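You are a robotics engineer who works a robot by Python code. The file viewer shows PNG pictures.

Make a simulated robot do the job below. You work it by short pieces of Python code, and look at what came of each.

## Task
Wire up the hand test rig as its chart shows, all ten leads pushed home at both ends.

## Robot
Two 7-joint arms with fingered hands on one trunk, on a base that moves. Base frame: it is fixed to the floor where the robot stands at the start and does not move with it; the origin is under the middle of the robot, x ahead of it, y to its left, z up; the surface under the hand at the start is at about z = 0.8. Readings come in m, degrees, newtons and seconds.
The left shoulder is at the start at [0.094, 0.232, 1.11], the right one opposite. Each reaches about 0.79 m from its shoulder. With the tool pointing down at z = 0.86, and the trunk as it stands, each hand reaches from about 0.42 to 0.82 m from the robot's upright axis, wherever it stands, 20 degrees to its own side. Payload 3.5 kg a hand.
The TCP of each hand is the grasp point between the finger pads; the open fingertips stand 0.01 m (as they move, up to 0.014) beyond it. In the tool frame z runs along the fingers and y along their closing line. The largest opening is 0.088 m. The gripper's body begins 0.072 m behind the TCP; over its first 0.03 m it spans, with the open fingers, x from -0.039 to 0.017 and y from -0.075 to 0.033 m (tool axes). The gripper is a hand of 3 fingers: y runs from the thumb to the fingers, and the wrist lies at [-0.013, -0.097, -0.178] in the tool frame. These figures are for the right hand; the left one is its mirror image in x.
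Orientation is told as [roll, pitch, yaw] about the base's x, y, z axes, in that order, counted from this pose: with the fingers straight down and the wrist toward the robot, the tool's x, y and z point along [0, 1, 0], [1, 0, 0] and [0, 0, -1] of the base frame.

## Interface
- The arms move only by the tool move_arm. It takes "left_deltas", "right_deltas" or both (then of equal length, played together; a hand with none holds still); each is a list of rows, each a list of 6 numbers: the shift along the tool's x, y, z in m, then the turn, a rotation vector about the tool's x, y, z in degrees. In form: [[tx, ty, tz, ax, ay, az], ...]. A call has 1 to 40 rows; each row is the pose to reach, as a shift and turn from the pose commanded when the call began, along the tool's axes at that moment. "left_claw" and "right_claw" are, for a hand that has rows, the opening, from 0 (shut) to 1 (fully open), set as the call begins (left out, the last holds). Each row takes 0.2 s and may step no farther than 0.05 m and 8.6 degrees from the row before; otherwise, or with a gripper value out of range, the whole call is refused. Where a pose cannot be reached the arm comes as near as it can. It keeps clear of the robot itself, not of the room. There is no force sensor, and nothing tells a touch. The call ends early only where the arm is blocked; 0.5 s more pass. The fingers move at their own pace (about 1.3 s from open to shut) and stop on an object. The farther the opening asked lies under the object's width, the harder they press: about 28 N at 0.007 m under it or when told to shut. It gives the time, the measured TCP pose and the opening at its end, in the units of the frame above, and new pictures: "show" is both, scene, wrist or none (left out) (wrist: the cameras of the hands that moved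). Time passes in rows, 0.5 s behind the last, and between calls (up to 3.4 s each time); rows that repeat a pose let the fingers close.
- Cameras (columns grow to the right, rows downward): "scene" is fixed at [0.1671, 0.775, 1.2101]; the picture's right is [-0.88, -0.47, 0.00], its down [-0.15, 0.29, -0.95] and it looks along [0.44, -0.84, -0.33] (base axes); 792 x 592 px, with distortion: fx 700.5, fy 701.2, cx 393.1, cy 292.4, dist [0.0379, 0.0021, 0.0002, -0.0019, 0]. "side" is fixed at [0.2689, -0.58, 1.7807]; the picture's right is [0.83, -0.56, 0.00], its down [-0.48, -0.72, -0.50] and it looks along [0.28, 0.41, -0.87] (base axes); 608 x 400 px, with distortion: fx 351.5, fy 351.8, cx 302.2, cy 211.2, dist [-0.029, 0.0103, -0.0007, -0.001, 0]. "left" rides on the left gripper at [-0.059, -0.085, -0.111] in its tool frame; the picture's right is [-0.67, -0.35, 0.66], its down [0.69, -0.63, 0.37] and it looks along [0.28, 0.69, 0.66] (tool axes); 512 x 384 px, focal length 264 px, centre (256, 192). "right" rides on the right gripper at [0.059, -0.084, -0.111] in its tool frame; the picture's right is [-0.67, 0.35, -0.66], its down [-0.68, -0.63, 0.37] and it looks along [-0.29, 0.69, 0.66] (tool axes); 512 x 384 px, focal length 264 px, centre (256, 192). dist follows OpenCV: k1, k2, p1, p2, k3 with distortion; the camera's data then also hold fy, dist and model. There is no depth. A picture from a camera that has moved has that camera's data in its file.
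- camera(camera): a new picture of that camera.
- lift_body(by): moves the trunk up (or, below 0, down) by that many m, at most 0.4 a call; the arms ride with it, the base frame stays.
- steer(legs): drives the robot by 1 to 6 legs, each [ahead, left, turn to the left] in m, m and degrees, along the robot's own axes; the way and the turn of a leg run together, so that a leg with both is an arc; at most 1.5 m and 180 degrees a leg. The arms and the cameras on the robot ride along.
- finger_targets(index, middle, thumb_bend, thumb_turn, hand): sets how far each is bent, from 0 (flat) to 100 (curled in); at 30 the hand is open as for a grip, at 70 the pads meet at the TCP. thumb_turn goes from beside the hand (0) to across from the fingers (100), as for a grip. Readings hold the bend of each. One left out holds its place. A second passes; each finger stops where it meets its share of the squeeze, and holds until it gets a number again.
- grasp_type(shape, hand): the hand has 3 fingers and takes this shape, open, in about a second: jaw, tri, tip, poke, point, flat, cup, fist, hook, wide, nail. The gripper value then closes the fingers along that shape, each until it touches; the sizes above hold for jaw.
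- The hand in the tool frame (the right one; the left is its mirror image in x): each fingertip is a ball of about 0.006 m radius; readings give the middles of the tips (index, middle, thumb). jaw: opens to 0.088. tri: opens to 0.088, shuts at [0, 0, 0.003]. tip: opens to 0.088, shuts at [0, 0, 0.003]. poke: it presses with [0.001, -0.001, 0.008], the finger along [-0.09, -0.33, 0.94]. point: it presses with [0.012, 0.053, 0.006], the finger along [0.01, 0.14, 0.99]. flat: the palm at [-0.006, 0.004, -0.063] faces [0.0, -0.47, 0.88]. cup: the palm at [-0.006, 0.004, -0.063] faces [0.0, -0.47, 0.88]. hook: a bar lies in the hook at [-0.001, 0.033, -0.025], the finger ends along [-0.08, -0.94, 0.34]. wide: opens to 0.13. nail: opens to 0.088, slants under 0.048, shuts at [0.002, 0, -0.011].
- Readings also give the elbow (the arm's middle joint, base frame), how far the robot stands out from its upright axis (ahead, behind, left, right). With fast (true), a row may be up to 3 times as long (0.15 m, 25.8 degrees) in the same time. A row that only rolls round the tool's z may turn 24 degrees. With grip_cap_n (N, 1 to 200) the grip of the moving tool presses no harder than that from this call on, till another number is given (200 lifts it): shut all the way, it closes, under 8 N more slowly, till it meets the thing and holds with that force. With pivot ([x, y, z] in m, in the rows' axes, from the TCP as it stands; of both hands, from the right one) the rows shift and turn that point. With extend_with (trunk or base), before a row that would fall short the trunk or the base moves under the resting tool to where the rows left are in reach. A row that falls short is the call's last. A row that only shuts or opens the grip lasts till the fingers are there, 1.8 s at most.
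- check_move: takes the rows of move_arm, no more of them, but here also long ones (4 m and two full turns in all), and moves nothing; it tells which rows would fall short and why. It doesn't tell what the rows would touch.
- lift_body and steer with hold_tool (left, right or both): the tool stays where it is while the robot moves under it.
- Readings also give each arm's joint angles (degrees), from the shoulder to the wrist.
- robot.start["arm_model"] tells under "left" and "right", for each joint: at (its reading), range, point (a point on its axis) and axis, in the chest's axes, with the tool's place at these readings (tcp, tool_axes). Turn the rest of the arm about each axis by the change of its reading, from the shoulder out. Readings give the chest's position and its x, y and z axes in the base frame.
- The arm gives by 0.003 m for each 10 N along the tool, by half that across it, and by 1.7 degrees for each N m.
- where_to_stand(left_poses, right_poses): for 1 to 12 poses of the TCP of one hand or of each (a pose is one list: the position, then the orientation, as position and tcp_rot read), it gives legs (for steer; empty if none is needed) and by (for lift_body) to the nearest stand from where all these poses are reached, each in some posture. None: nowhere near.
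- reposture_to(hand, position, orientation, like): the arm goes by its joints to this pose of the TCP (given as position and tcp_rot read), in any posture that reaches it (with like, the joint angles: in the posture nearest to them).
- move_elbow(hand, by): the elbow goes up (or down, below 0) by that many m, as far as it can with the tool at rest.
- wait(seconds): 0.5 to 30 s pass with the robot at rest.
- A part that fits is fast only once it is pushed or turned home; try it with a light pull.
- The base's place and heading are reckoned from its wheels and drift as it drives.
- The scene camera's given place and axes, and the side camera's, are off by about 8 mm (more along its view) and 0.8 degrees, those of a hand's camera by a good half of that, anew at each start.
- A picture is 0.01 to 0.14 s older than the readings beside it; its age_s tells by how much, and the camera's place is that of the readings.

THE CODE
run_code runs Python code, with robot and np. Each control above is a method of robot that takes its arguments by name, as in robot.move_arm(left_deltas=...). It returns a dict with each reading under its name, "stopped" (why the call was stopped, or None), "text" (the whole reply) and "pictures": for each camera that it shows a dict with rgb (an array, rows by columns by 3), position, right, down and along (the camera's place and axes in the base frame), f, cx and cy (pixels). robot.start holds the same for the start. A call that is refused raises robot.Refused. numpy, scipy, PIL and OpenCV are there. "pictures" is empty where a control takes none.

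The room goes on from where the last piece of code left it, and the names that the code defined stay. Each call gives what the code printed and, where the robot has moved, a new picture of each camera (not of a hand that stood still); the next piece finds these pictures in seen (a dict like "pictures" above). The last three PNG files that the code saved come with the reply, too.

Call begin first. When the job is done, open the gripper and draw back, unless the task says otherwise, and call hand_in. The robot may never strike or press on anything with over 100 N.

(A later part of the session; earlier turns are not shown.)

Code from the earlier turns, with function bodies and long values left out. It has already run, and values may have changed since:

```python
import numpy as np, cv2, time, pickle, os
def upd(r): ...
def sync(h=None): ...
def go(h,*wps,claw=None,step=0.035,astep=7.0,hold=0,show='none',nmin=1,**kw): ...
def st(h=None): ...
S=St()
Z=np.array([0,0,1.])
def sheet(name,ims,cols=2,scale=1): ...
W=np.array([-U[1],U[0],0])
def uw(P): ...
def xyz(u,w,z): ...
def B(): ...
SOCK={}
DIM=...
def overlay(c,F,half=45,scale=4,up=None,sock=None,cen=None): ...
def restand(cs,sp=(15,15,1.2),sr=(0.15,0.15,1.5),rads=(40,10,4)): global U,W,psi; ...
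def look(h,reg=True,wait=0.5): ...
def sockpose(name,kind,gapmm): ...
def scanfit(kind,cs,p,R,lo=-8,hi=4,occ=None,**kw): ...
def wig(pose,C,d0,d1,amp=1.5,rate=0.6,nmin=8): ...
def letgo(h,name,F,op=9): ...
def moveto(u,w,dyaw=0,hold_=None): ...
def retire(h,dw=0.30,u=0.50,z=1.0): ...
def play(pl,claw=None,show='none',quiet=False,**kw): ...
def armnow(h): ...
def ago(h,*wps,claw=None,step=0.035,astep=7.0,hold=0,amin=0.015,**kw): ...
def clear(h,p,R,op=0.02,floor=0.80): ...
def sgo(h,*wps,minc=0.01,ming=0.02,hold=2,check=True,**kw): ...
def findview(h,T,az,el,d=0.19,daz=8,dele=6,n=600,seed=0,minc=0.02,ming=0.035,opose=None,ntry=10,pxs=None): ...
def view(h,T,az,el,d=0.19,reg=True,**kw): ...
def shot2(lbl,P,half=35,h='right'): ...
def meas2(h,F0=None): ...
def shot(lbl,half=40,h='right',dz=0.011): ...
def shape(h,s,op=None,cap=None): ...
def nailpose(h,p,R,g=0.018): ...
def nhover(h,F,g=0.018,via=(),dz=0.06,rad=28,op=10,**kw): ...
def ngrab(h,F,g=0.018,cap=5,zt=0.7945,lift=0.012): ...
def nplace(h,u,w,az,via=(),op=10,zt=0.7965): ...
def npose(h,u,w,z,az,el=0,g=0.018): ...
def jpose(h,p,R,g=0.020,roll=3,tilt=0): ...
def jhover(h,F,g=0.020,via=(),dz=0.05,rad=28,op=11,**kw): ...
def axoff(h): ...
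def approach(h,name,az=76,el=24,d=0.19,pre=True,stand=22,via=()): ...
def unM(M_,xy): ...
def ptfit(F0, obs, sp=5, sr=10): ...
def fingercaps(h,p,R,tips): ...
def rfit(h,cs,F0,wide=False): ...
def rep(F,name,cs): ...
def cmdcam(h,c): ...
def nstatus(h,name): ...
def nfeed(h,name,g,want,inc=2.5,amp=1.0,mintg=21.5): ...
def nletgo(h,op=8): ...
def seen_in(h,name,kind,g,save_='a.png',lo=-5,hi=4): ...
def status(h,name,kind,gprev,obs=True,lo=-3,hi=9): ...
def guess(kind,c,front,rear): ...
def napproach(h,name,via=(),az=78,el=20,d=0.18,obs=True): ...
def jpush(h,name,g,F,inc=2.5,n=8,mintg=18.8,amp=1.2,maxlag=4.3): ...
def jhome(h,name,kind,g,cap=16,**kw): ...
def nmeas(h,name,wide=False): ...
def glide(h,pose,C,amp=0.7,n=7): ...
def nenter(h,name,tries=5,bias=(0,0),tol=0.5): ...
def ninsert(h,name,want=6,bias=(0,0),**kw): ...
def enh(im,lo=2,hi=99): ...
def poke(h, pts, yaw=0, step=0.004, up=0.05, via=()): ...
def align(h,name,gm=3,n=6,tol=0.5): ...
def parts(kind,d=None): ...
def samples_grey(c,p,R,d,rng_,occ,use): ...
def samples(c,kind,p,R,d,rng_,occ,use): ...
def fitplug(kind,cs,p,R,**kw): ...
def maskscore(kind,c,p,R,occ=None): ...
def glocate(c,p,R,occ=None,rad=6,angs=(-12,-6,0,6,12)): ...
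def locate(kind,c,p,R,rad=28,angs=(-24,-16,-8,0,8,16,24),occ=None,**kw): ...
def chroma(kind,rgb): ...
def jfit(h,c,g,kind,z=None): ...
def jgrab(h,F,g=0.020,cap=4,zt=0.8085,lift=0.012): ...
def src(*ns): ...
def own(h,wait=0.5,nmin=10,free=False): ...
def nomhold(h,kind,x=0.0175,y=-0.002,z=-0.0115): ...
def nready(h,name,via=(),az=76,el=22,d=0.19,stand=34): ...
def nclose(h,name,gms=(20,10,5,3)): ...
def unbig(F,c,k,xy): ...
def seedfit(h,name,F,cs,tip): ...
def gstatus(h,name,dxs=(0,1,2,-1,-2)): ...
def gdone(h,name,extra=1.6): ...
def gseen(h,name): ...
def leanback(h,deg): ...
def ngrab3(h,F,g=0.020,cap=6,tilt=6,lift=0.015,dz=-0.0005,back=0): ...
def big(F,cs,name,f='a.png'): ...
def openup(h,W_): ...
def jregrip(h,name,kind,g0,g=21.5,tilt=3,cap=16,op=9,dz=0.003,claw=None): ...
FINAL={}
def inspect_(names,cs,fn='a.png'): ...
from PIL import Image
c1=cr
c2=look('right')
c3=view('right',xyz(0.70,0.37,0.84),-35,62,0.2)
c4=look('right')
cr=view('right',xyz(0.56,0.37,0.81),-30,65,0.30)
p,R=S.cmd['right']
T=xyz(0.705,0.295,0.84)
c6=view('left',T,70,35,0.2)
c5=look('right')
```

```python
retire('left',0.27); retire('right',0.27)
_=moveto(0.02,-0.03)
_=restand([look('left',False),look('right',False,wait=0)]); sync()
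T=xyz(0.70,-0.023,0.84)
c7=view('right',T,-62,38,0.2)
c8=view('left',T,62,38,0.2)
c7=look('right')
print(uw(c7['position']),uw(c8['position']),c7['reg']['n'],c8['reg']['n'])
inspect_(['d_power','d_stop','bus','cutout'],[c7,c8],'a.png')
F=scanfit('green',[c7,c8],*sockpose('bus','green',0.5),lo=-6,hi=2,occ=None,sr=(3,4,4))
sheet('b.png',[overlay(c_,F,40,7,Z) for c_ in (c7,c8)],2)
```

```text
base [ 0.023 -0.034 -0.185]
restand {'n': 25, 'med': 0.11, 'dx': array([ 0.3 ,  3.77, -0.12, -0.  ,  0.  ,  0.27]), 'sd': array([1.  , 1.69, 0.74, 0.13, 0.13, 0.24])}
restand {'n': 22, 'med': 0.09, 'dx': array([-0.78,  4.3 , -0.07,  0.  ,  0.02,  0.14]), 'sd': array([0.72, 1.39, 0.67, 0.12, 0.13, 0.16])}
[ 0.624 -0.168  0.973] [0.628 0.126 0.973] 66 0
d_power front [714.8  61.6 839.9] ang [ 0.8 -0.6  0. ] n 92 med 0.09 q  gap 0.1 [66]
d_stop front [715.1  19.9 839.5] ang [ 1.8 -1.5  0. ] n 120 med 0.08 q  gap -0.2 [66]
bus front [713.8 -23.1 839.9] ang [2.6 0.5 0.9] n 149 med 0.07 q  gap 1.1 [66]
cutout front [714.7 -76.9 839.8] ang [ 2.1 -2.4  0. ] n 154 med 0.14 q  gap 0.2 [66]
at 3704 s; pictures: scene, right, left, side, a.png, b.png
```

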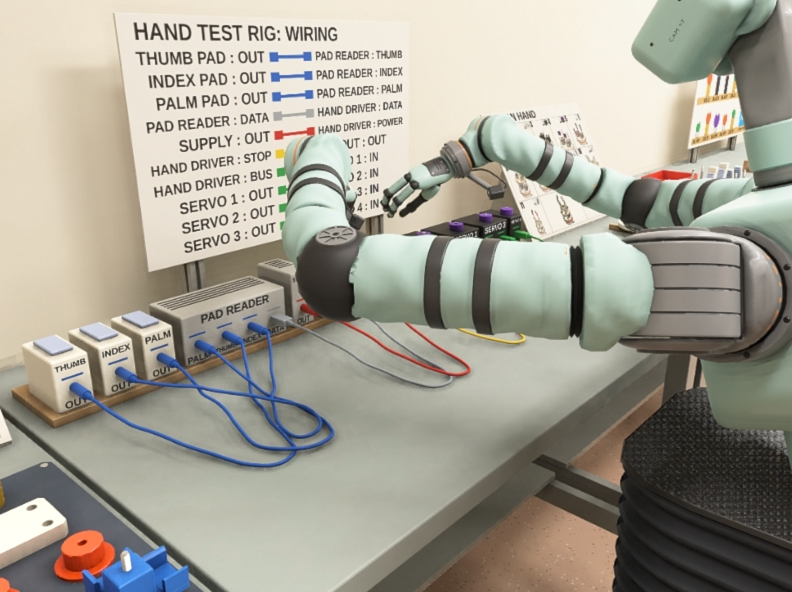

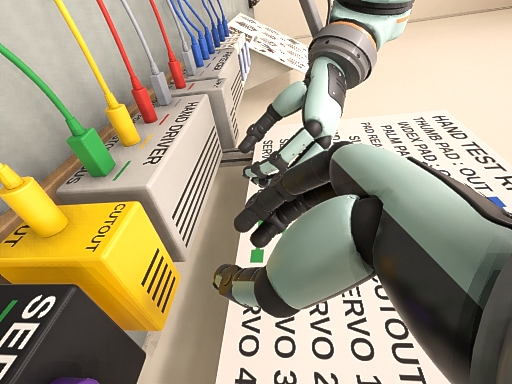

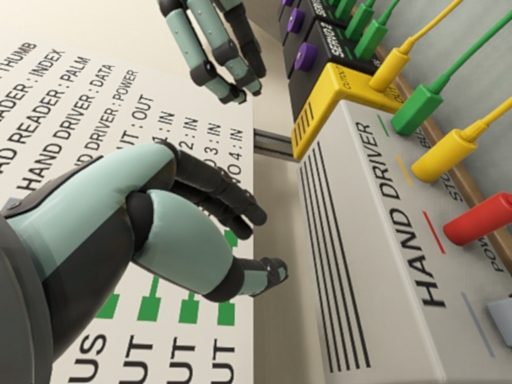

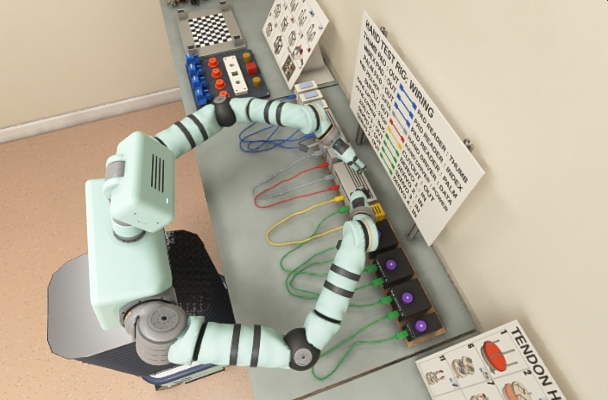

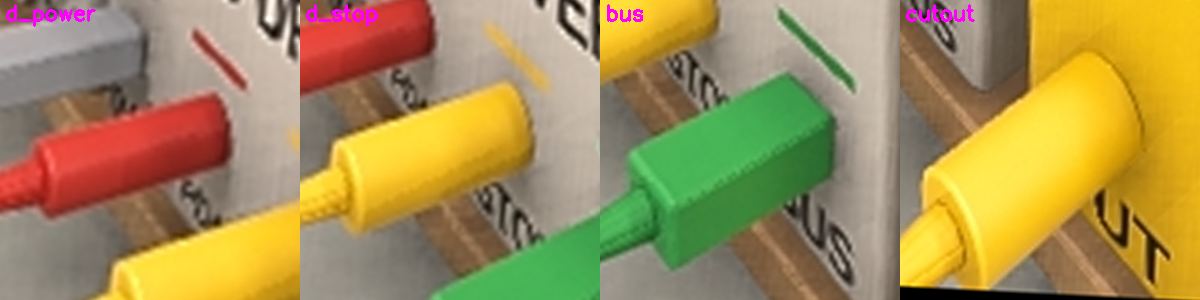

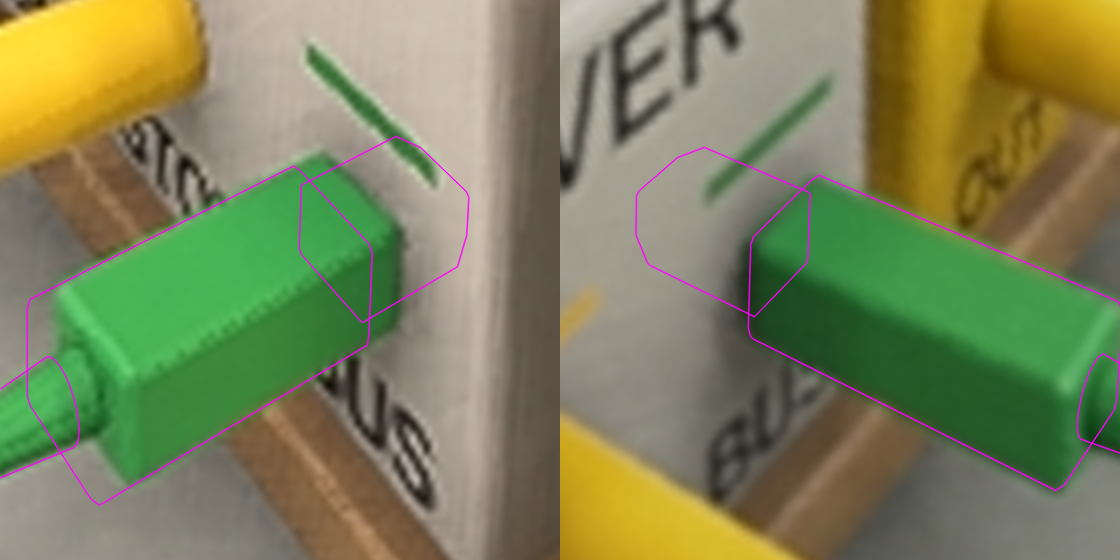

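```python
for n in ['jregrip','status','openup']:
    try: _=src(n)
    except Exception as e: print(n,e)
print(DIM); print({k:(v if k in('kind',) else None) for k,v in S.held['left'].items()} if S.held.get('left') else None)
import glob,re
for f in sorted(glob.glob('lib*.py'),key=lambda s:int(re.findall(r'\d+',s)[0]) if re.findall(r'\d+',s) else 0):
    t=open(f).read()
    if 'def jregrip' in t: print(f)
```

```text
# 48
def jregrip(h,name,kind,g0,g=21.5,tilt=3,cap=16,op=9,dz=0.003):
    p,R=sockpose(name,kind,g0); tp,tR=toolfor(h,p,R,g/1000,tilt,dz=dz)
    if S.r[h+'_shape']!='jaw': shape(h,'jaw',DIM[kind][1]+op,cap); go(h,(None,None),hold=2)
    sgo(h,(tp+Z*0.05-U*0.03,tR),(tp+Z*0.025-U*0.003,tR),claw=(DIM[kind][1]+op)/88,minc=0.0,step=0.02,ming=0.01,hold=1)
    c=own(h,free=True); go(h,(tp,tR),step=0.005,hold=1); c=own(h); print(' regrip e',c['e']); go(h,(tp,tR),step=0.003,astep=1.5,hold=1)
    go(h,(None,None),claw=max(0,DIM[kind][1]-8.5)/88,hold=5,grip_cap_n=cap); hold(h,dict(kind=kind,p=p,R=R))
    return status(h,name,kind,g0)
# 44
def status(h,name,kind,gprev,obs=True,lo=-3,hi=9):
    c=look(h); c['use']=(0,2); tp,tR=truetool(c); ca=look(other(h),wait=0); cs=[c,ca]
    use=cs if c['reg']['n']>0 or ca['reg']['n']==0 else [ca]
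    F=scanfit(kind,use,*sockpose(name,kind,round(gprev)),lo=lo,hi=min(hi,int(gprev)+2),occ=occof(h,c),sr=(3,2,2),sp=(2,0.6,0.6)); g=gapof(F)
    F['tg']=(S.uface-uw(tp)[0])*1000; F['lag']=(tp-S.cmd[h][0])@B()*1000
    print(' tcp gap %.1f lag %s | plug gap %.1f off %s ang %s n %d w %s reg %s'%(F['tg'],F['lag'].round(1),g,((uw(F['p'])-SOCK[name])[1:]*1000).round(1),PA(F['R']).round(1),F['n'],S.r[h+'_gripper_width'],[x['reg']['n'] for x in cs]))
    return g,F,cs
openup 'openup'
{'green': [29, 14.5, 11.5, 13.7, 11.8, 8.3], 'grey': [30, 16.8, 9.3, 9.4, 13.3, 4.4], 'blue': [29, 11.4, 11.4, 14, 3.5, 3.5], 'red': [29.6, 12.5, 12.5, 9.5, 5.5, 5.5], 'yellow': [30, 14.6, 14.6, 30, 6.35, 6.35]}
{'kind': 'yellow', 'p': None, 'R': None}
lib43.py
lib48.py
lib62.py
at 3704 s; pictures: none, as the robot has not moved
```

```python
t=open('lib62.py').read(); i=t.find('def jregrip'); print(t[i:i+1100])
h='left'; name='bus'
retire('left',0.2)
c7=view('right',xyz(0.70,-0.023,0.84),-74,26,0.21)
print(uw(c7['position']),c7['reg']['n'])
g,F,cs=jregrip(h,name,'green',1.1,g=22,cap=20,dz=0.002)
sheet('a.png',[overlay(c_,F,45,6,Z) for c_ in cs],2)
```

```text
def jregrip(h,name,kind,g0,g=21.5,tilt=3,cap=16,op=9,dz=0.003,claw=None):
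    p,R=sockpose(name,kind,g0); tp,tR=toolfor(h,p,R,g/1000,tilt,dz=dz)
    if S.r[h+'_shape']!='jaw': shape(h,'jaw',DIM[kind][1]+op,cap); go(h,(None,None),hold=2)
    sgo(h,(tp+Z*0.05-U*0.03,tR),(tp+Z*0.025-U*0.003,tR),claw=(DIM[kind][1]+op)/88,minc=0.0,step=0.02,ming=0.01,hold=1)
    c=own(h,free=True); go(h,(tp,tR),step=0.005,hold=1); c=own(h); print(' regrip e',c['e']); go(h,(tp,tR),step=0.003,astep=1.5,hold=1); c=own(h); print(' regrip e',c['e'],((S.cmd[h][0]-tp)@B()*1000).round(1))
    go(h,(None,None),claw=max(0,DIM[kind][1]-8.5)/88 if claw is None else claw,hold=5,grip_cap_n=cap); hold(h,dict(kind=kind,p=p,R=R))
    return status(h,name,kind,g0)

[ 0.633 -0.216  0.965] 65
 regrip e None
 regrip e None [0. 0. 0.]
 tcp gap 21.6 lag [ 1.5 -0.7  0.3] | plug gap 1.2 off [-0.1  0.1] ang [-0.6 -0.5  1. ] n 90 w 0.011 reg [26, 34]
at 3721 s; pictures: scene, right, left, side, a.png
```

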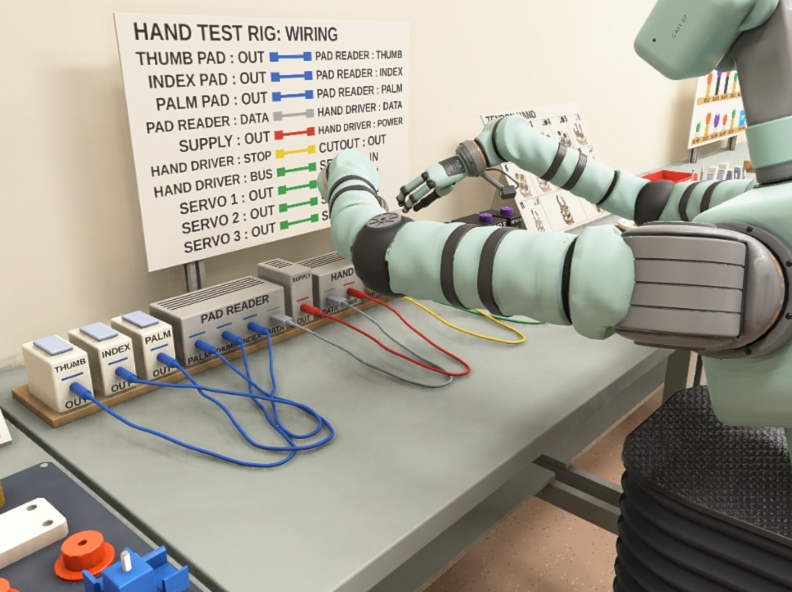

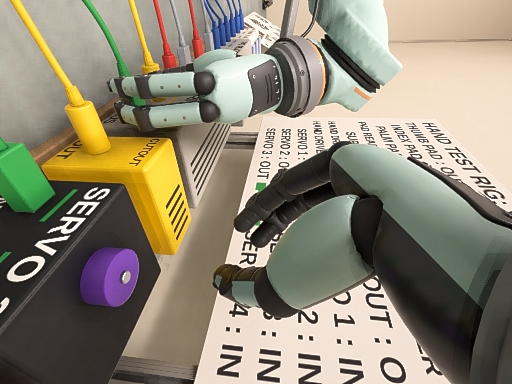

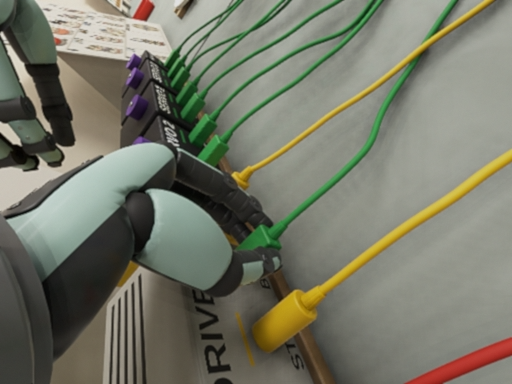

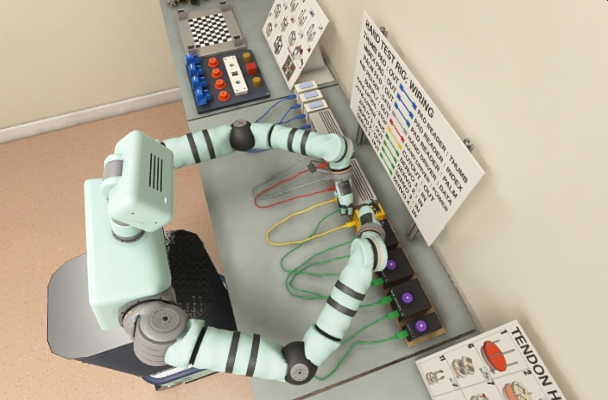

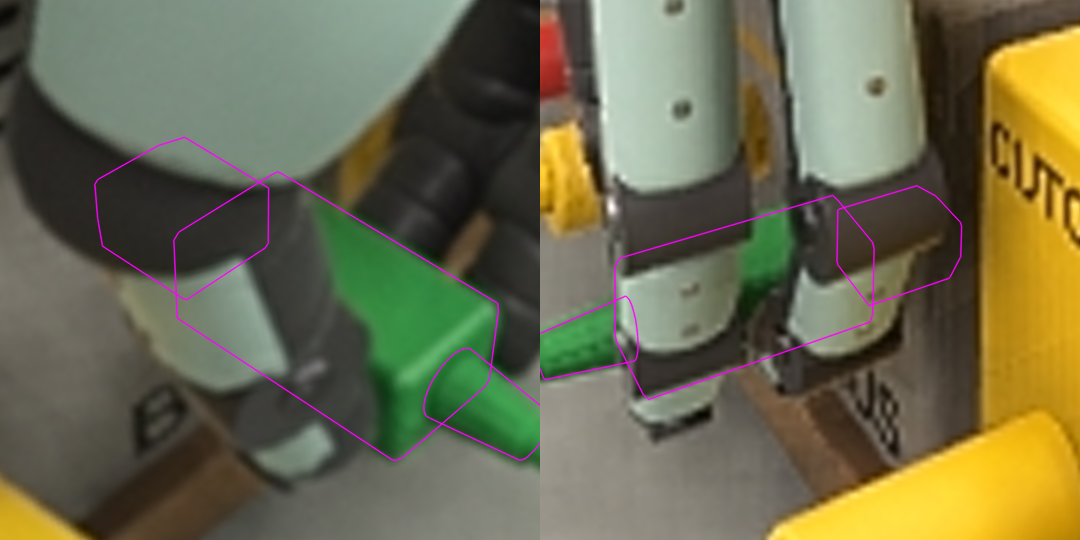

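```python
C=xyz(*SOCK[name]); base=S.cmd[h]; d=0
for k in range(4):
    step=1.6 if k<2 else 1.1
    if F['tg']<18.8: break
    play({h:wig(base,C,d,d+step,0.9)}); d+=step
    g,F,cs=status(h,name,'green',g,hi=6)
    if F['lag'][0]<-3.2: break
print(g,d)
```

```text
tcp gap 20.8 lag [ 0.7 -0.5  0. ] | plug gap 1.2 off [-0.1 -0. ] ang [-0.8 -0.4  1.3] n 91 w 0.0107 reg [26, 35]
 tcp gap 19.6 lag [ 0.3 -0.9  0.5] | plug gap 1.0 off [-0.1  0.3] ang [-0.1 -0.7  1. ] n 96 w 0.0106 reg [26, 34]
 tcp gap 19.1 lag [-0.3 -0.9  0.4] | plug gap 0.8 off [-0.2  0.1] ang [-0.1 -0.6  1.2] n 98 w 0.0106 reg [25, 34]
 tcp gap 18.8 lag [-1.1 -1.   0.4] | plug gap 0.7 off [-0.2  0.2] ang [ 0.2 -0.3  0.8] n 113 w 0.0101 reg [26, 33]
0.7 5.4
at 3730 s; pictures: scene, side
```

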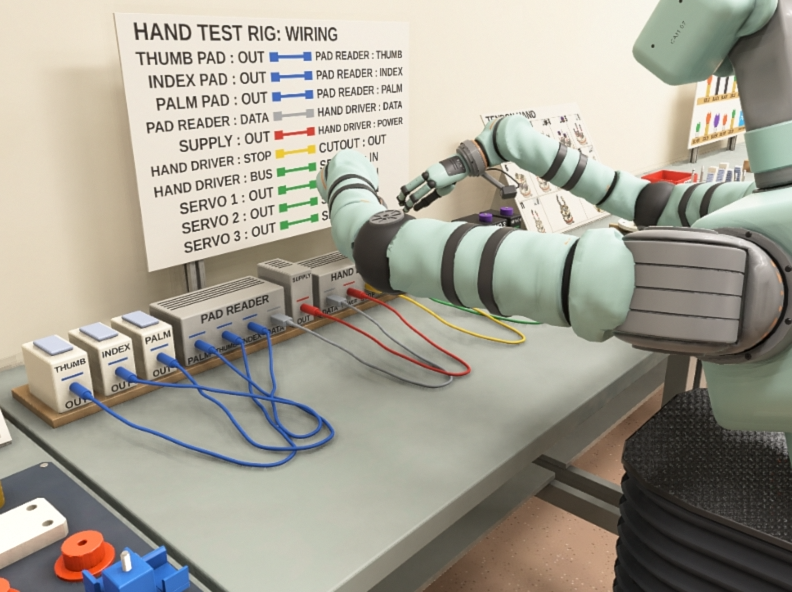

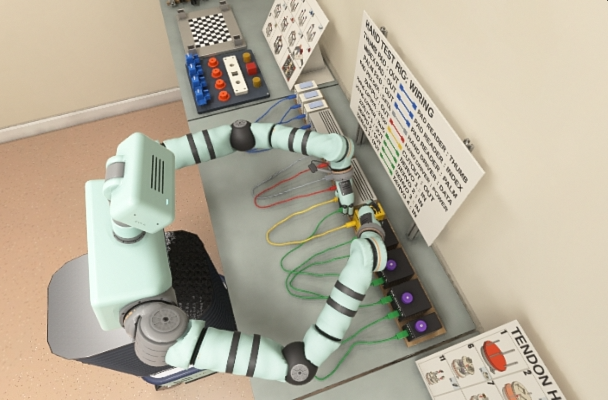

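```python
letgo(h,name,F)
retire('left',0.27)
T=xyz(0.705,-0.05,0.84)
c8=view('left',T,70,35,0.2)
c7=look('right')
print(c7['reg']['n'],c8['reg']['n'])
inspect_(['d_stop','bus','cutout','s2in'],[c7,c8],'a.png')
```

```text
66 42
d_stop front [714.8  18.9 840.2] ang [-0.1 -0.3 -0. ] n 272 med 0.14 q  gap 0.0 [66, 42]
bus front [714.3 -23.1 840. ] ang [ 0.3 -0.   2. ] n 283 med 0.10 q  gap 0.6 [66, 42]
cutout front [715.  -77.3 840.7] ang [ 0.1  1.1 -0. ] n 266 med 0.15 q  gap -0.1 [66, 42]
s2in front [ 714.3 -131.7  840.3] ang [-0.4 -0.1  1.7] n 104 med 0.14 q  gap 0.6 [42]
at 3743 s; pictures: scene, left, side, a.png
```

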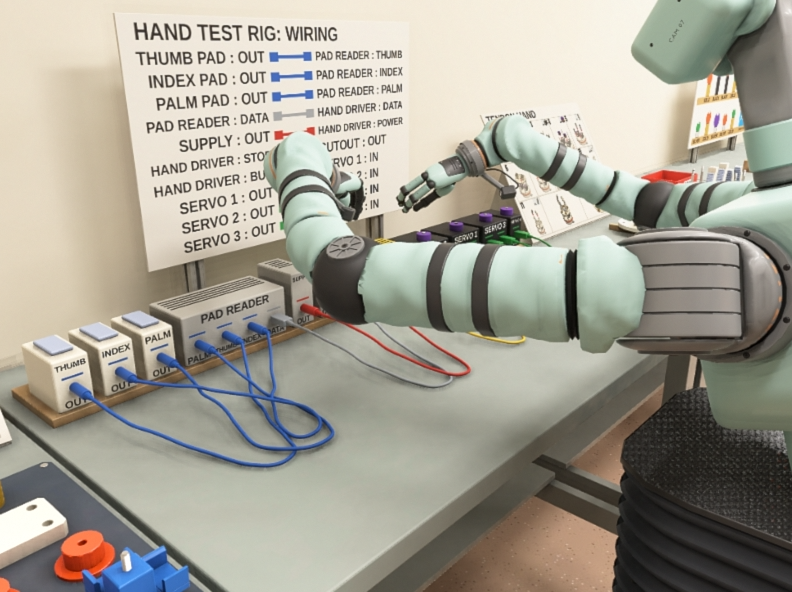

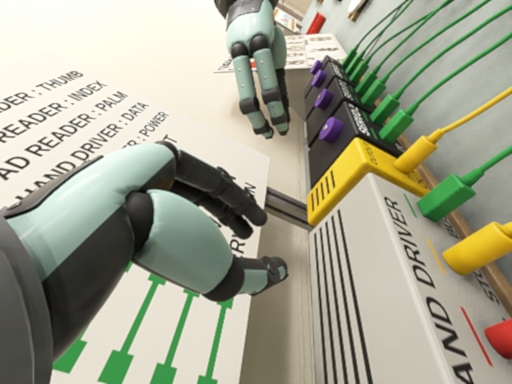

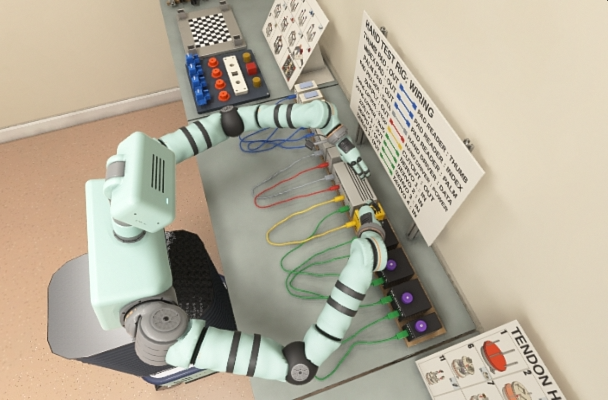

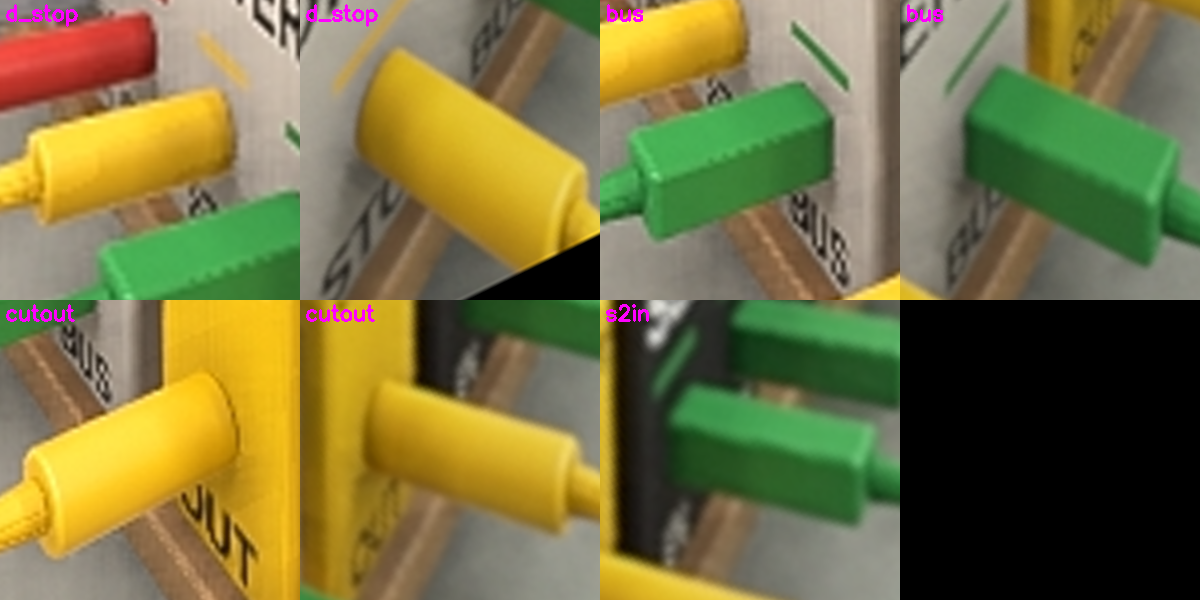

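```python
retire('left',0.27); retire('right',0.27)
_=moveto(-0.25,-0.03)
go('left',(None,None),claw=1,hold=6); go('right',(None,None),claw=1,hold=6)
upd(robot.wait(seconds=3))
st()
a=robot.camera(camera='scene')['pictures']['scene']['rgb']; b=robot.camera(camera='side')['pictures']['side']['rgb']
a0=robot.start['pictures']['scene']['rgb']; b0=robot.start['pictures']['side']['rgb']
Image.fromarray(np.hstack([np.asarray(a0),np.asarray(a)]).astype(np.uint8)).save('a.png')
Image.fromarray(np.hstack([np.asarray(b0),np.asarray(b)]).astype(np.uint8)).save('b.png')
print(FINAL)
```

```text
base [-0.252 -0.031  0.22 ]
left [0.3092, 0.1607, 1.0007] [-0.2, 0.0, -66.8] w 0.0881 q [96.0, 100.8, -51.2, 113.4, 141.9, -80.3, 13.9] elb [0.1092, 0.4734, 1.099]
right [0.1568, -0.3583, 0.9998] [-0.1, 0.0, 33.4] w 0.0866 q [79.2, 98.7, -31.8, 111.9, 141.7, -85.3, 16.3] elb [-0.1761, -0.5076, 1.0807]
{'d_stop': [0.2, 0.5, -0.2, 0.0], 'bus': [1.2, 1.1, 0.6], 'cutout': [-0.2, 0.2, -0.1], 's2in': [0.7, 0.6], 's2out': [0.8], 's1in': [0.7], 's1out': [0.6], 's3in': [0.6], 's3out': [0.5], 's4in': [0.4], 'd_power': [1.2, 0.3, 0.6, 0.1], 'd_data': [0.8, 1.0], 'supply': [0.3], 'r_data': [0.6], 'r_index': [0.5, 1.2, 0.3], 'r_thumb': [0.7, 2.2, 2.2, 1.7, 0.7, 0.7], 'palm': [1.3, 0.8, 0.7], 'index': [0.6, 0.4], 'thumb': [0.3, 0.4], 'r_palm': [0.8, 0.5, 0.6, 0.4]}
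at 3762 s; pictures: scene, right, left, side, a.png, b.png
```

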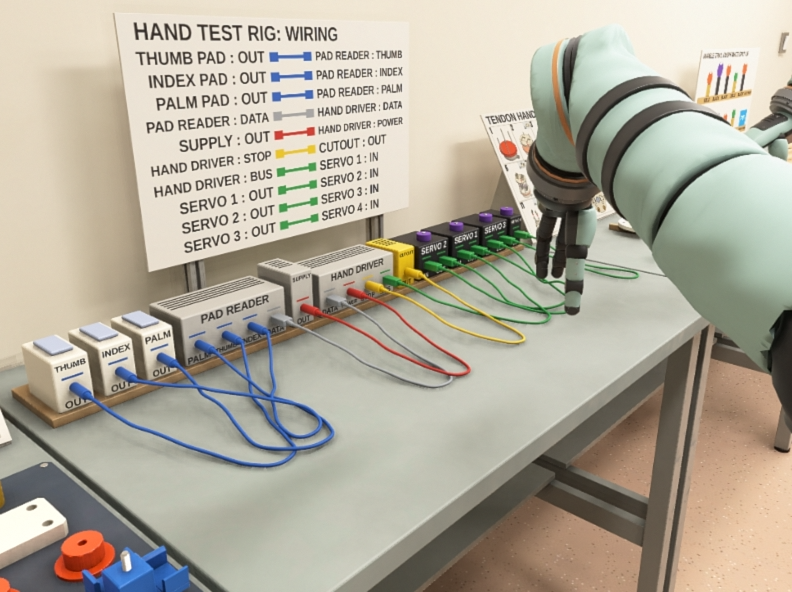

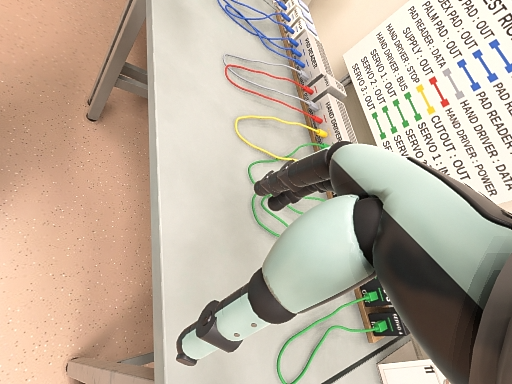

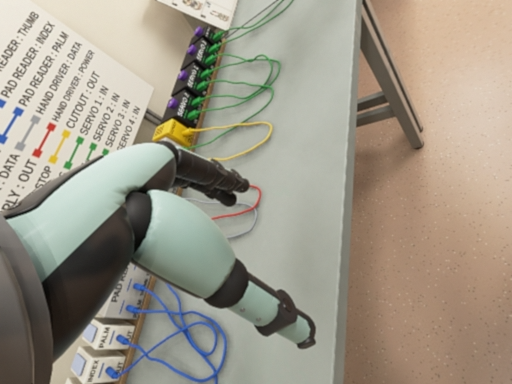

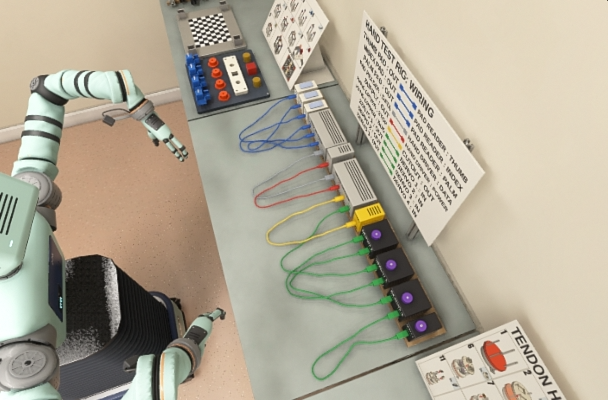

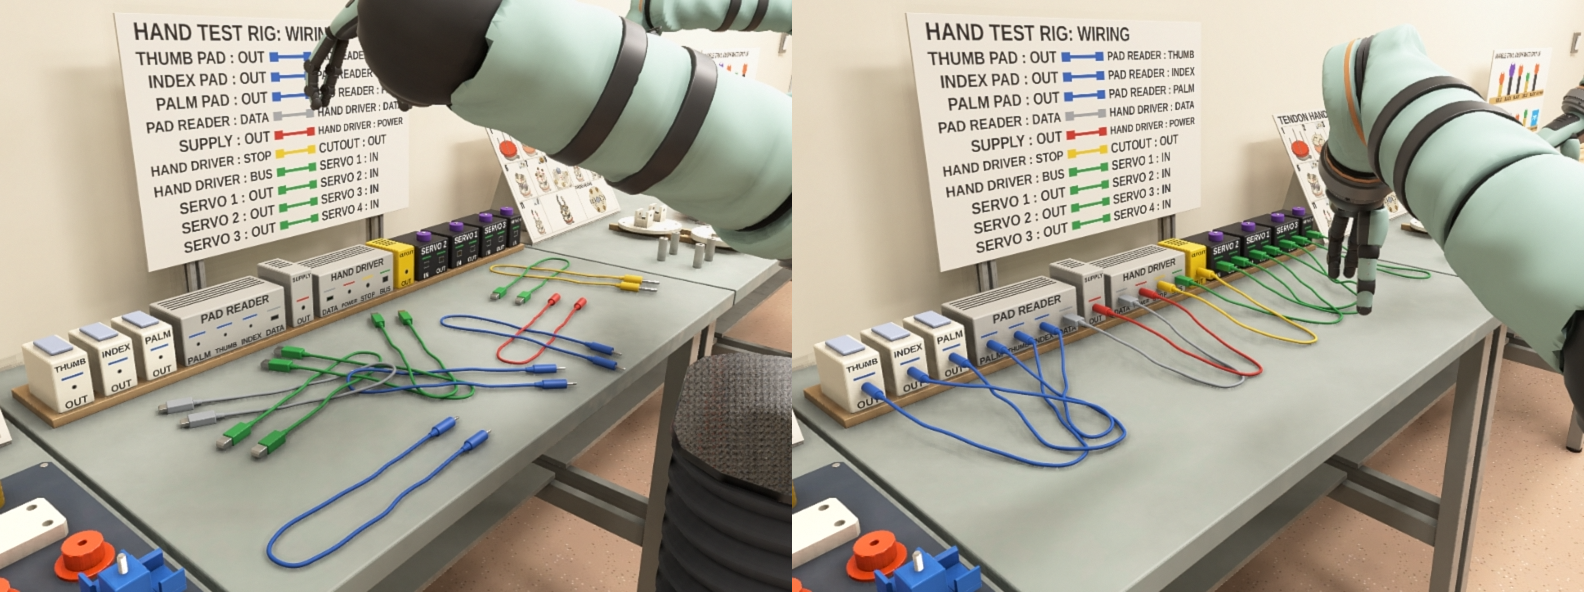

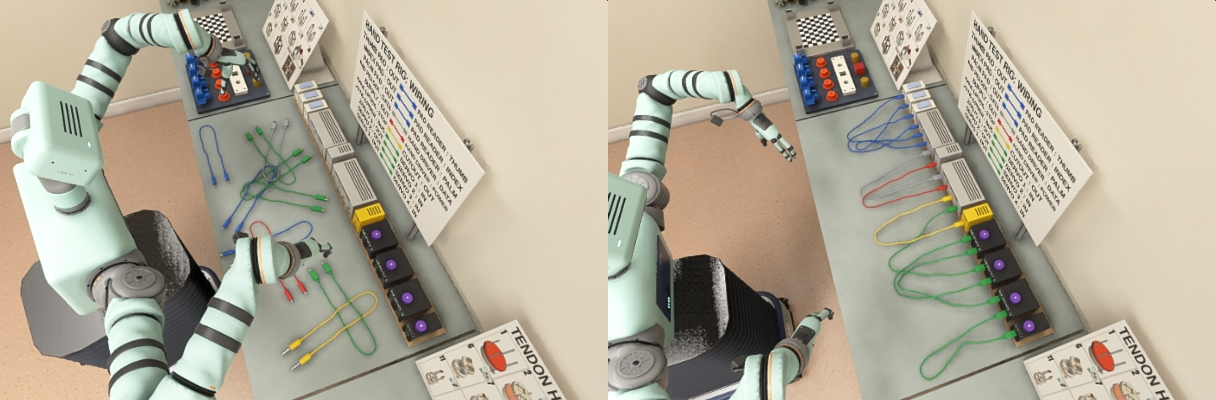

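Request:
hand_in()

```text
Handed in.
```

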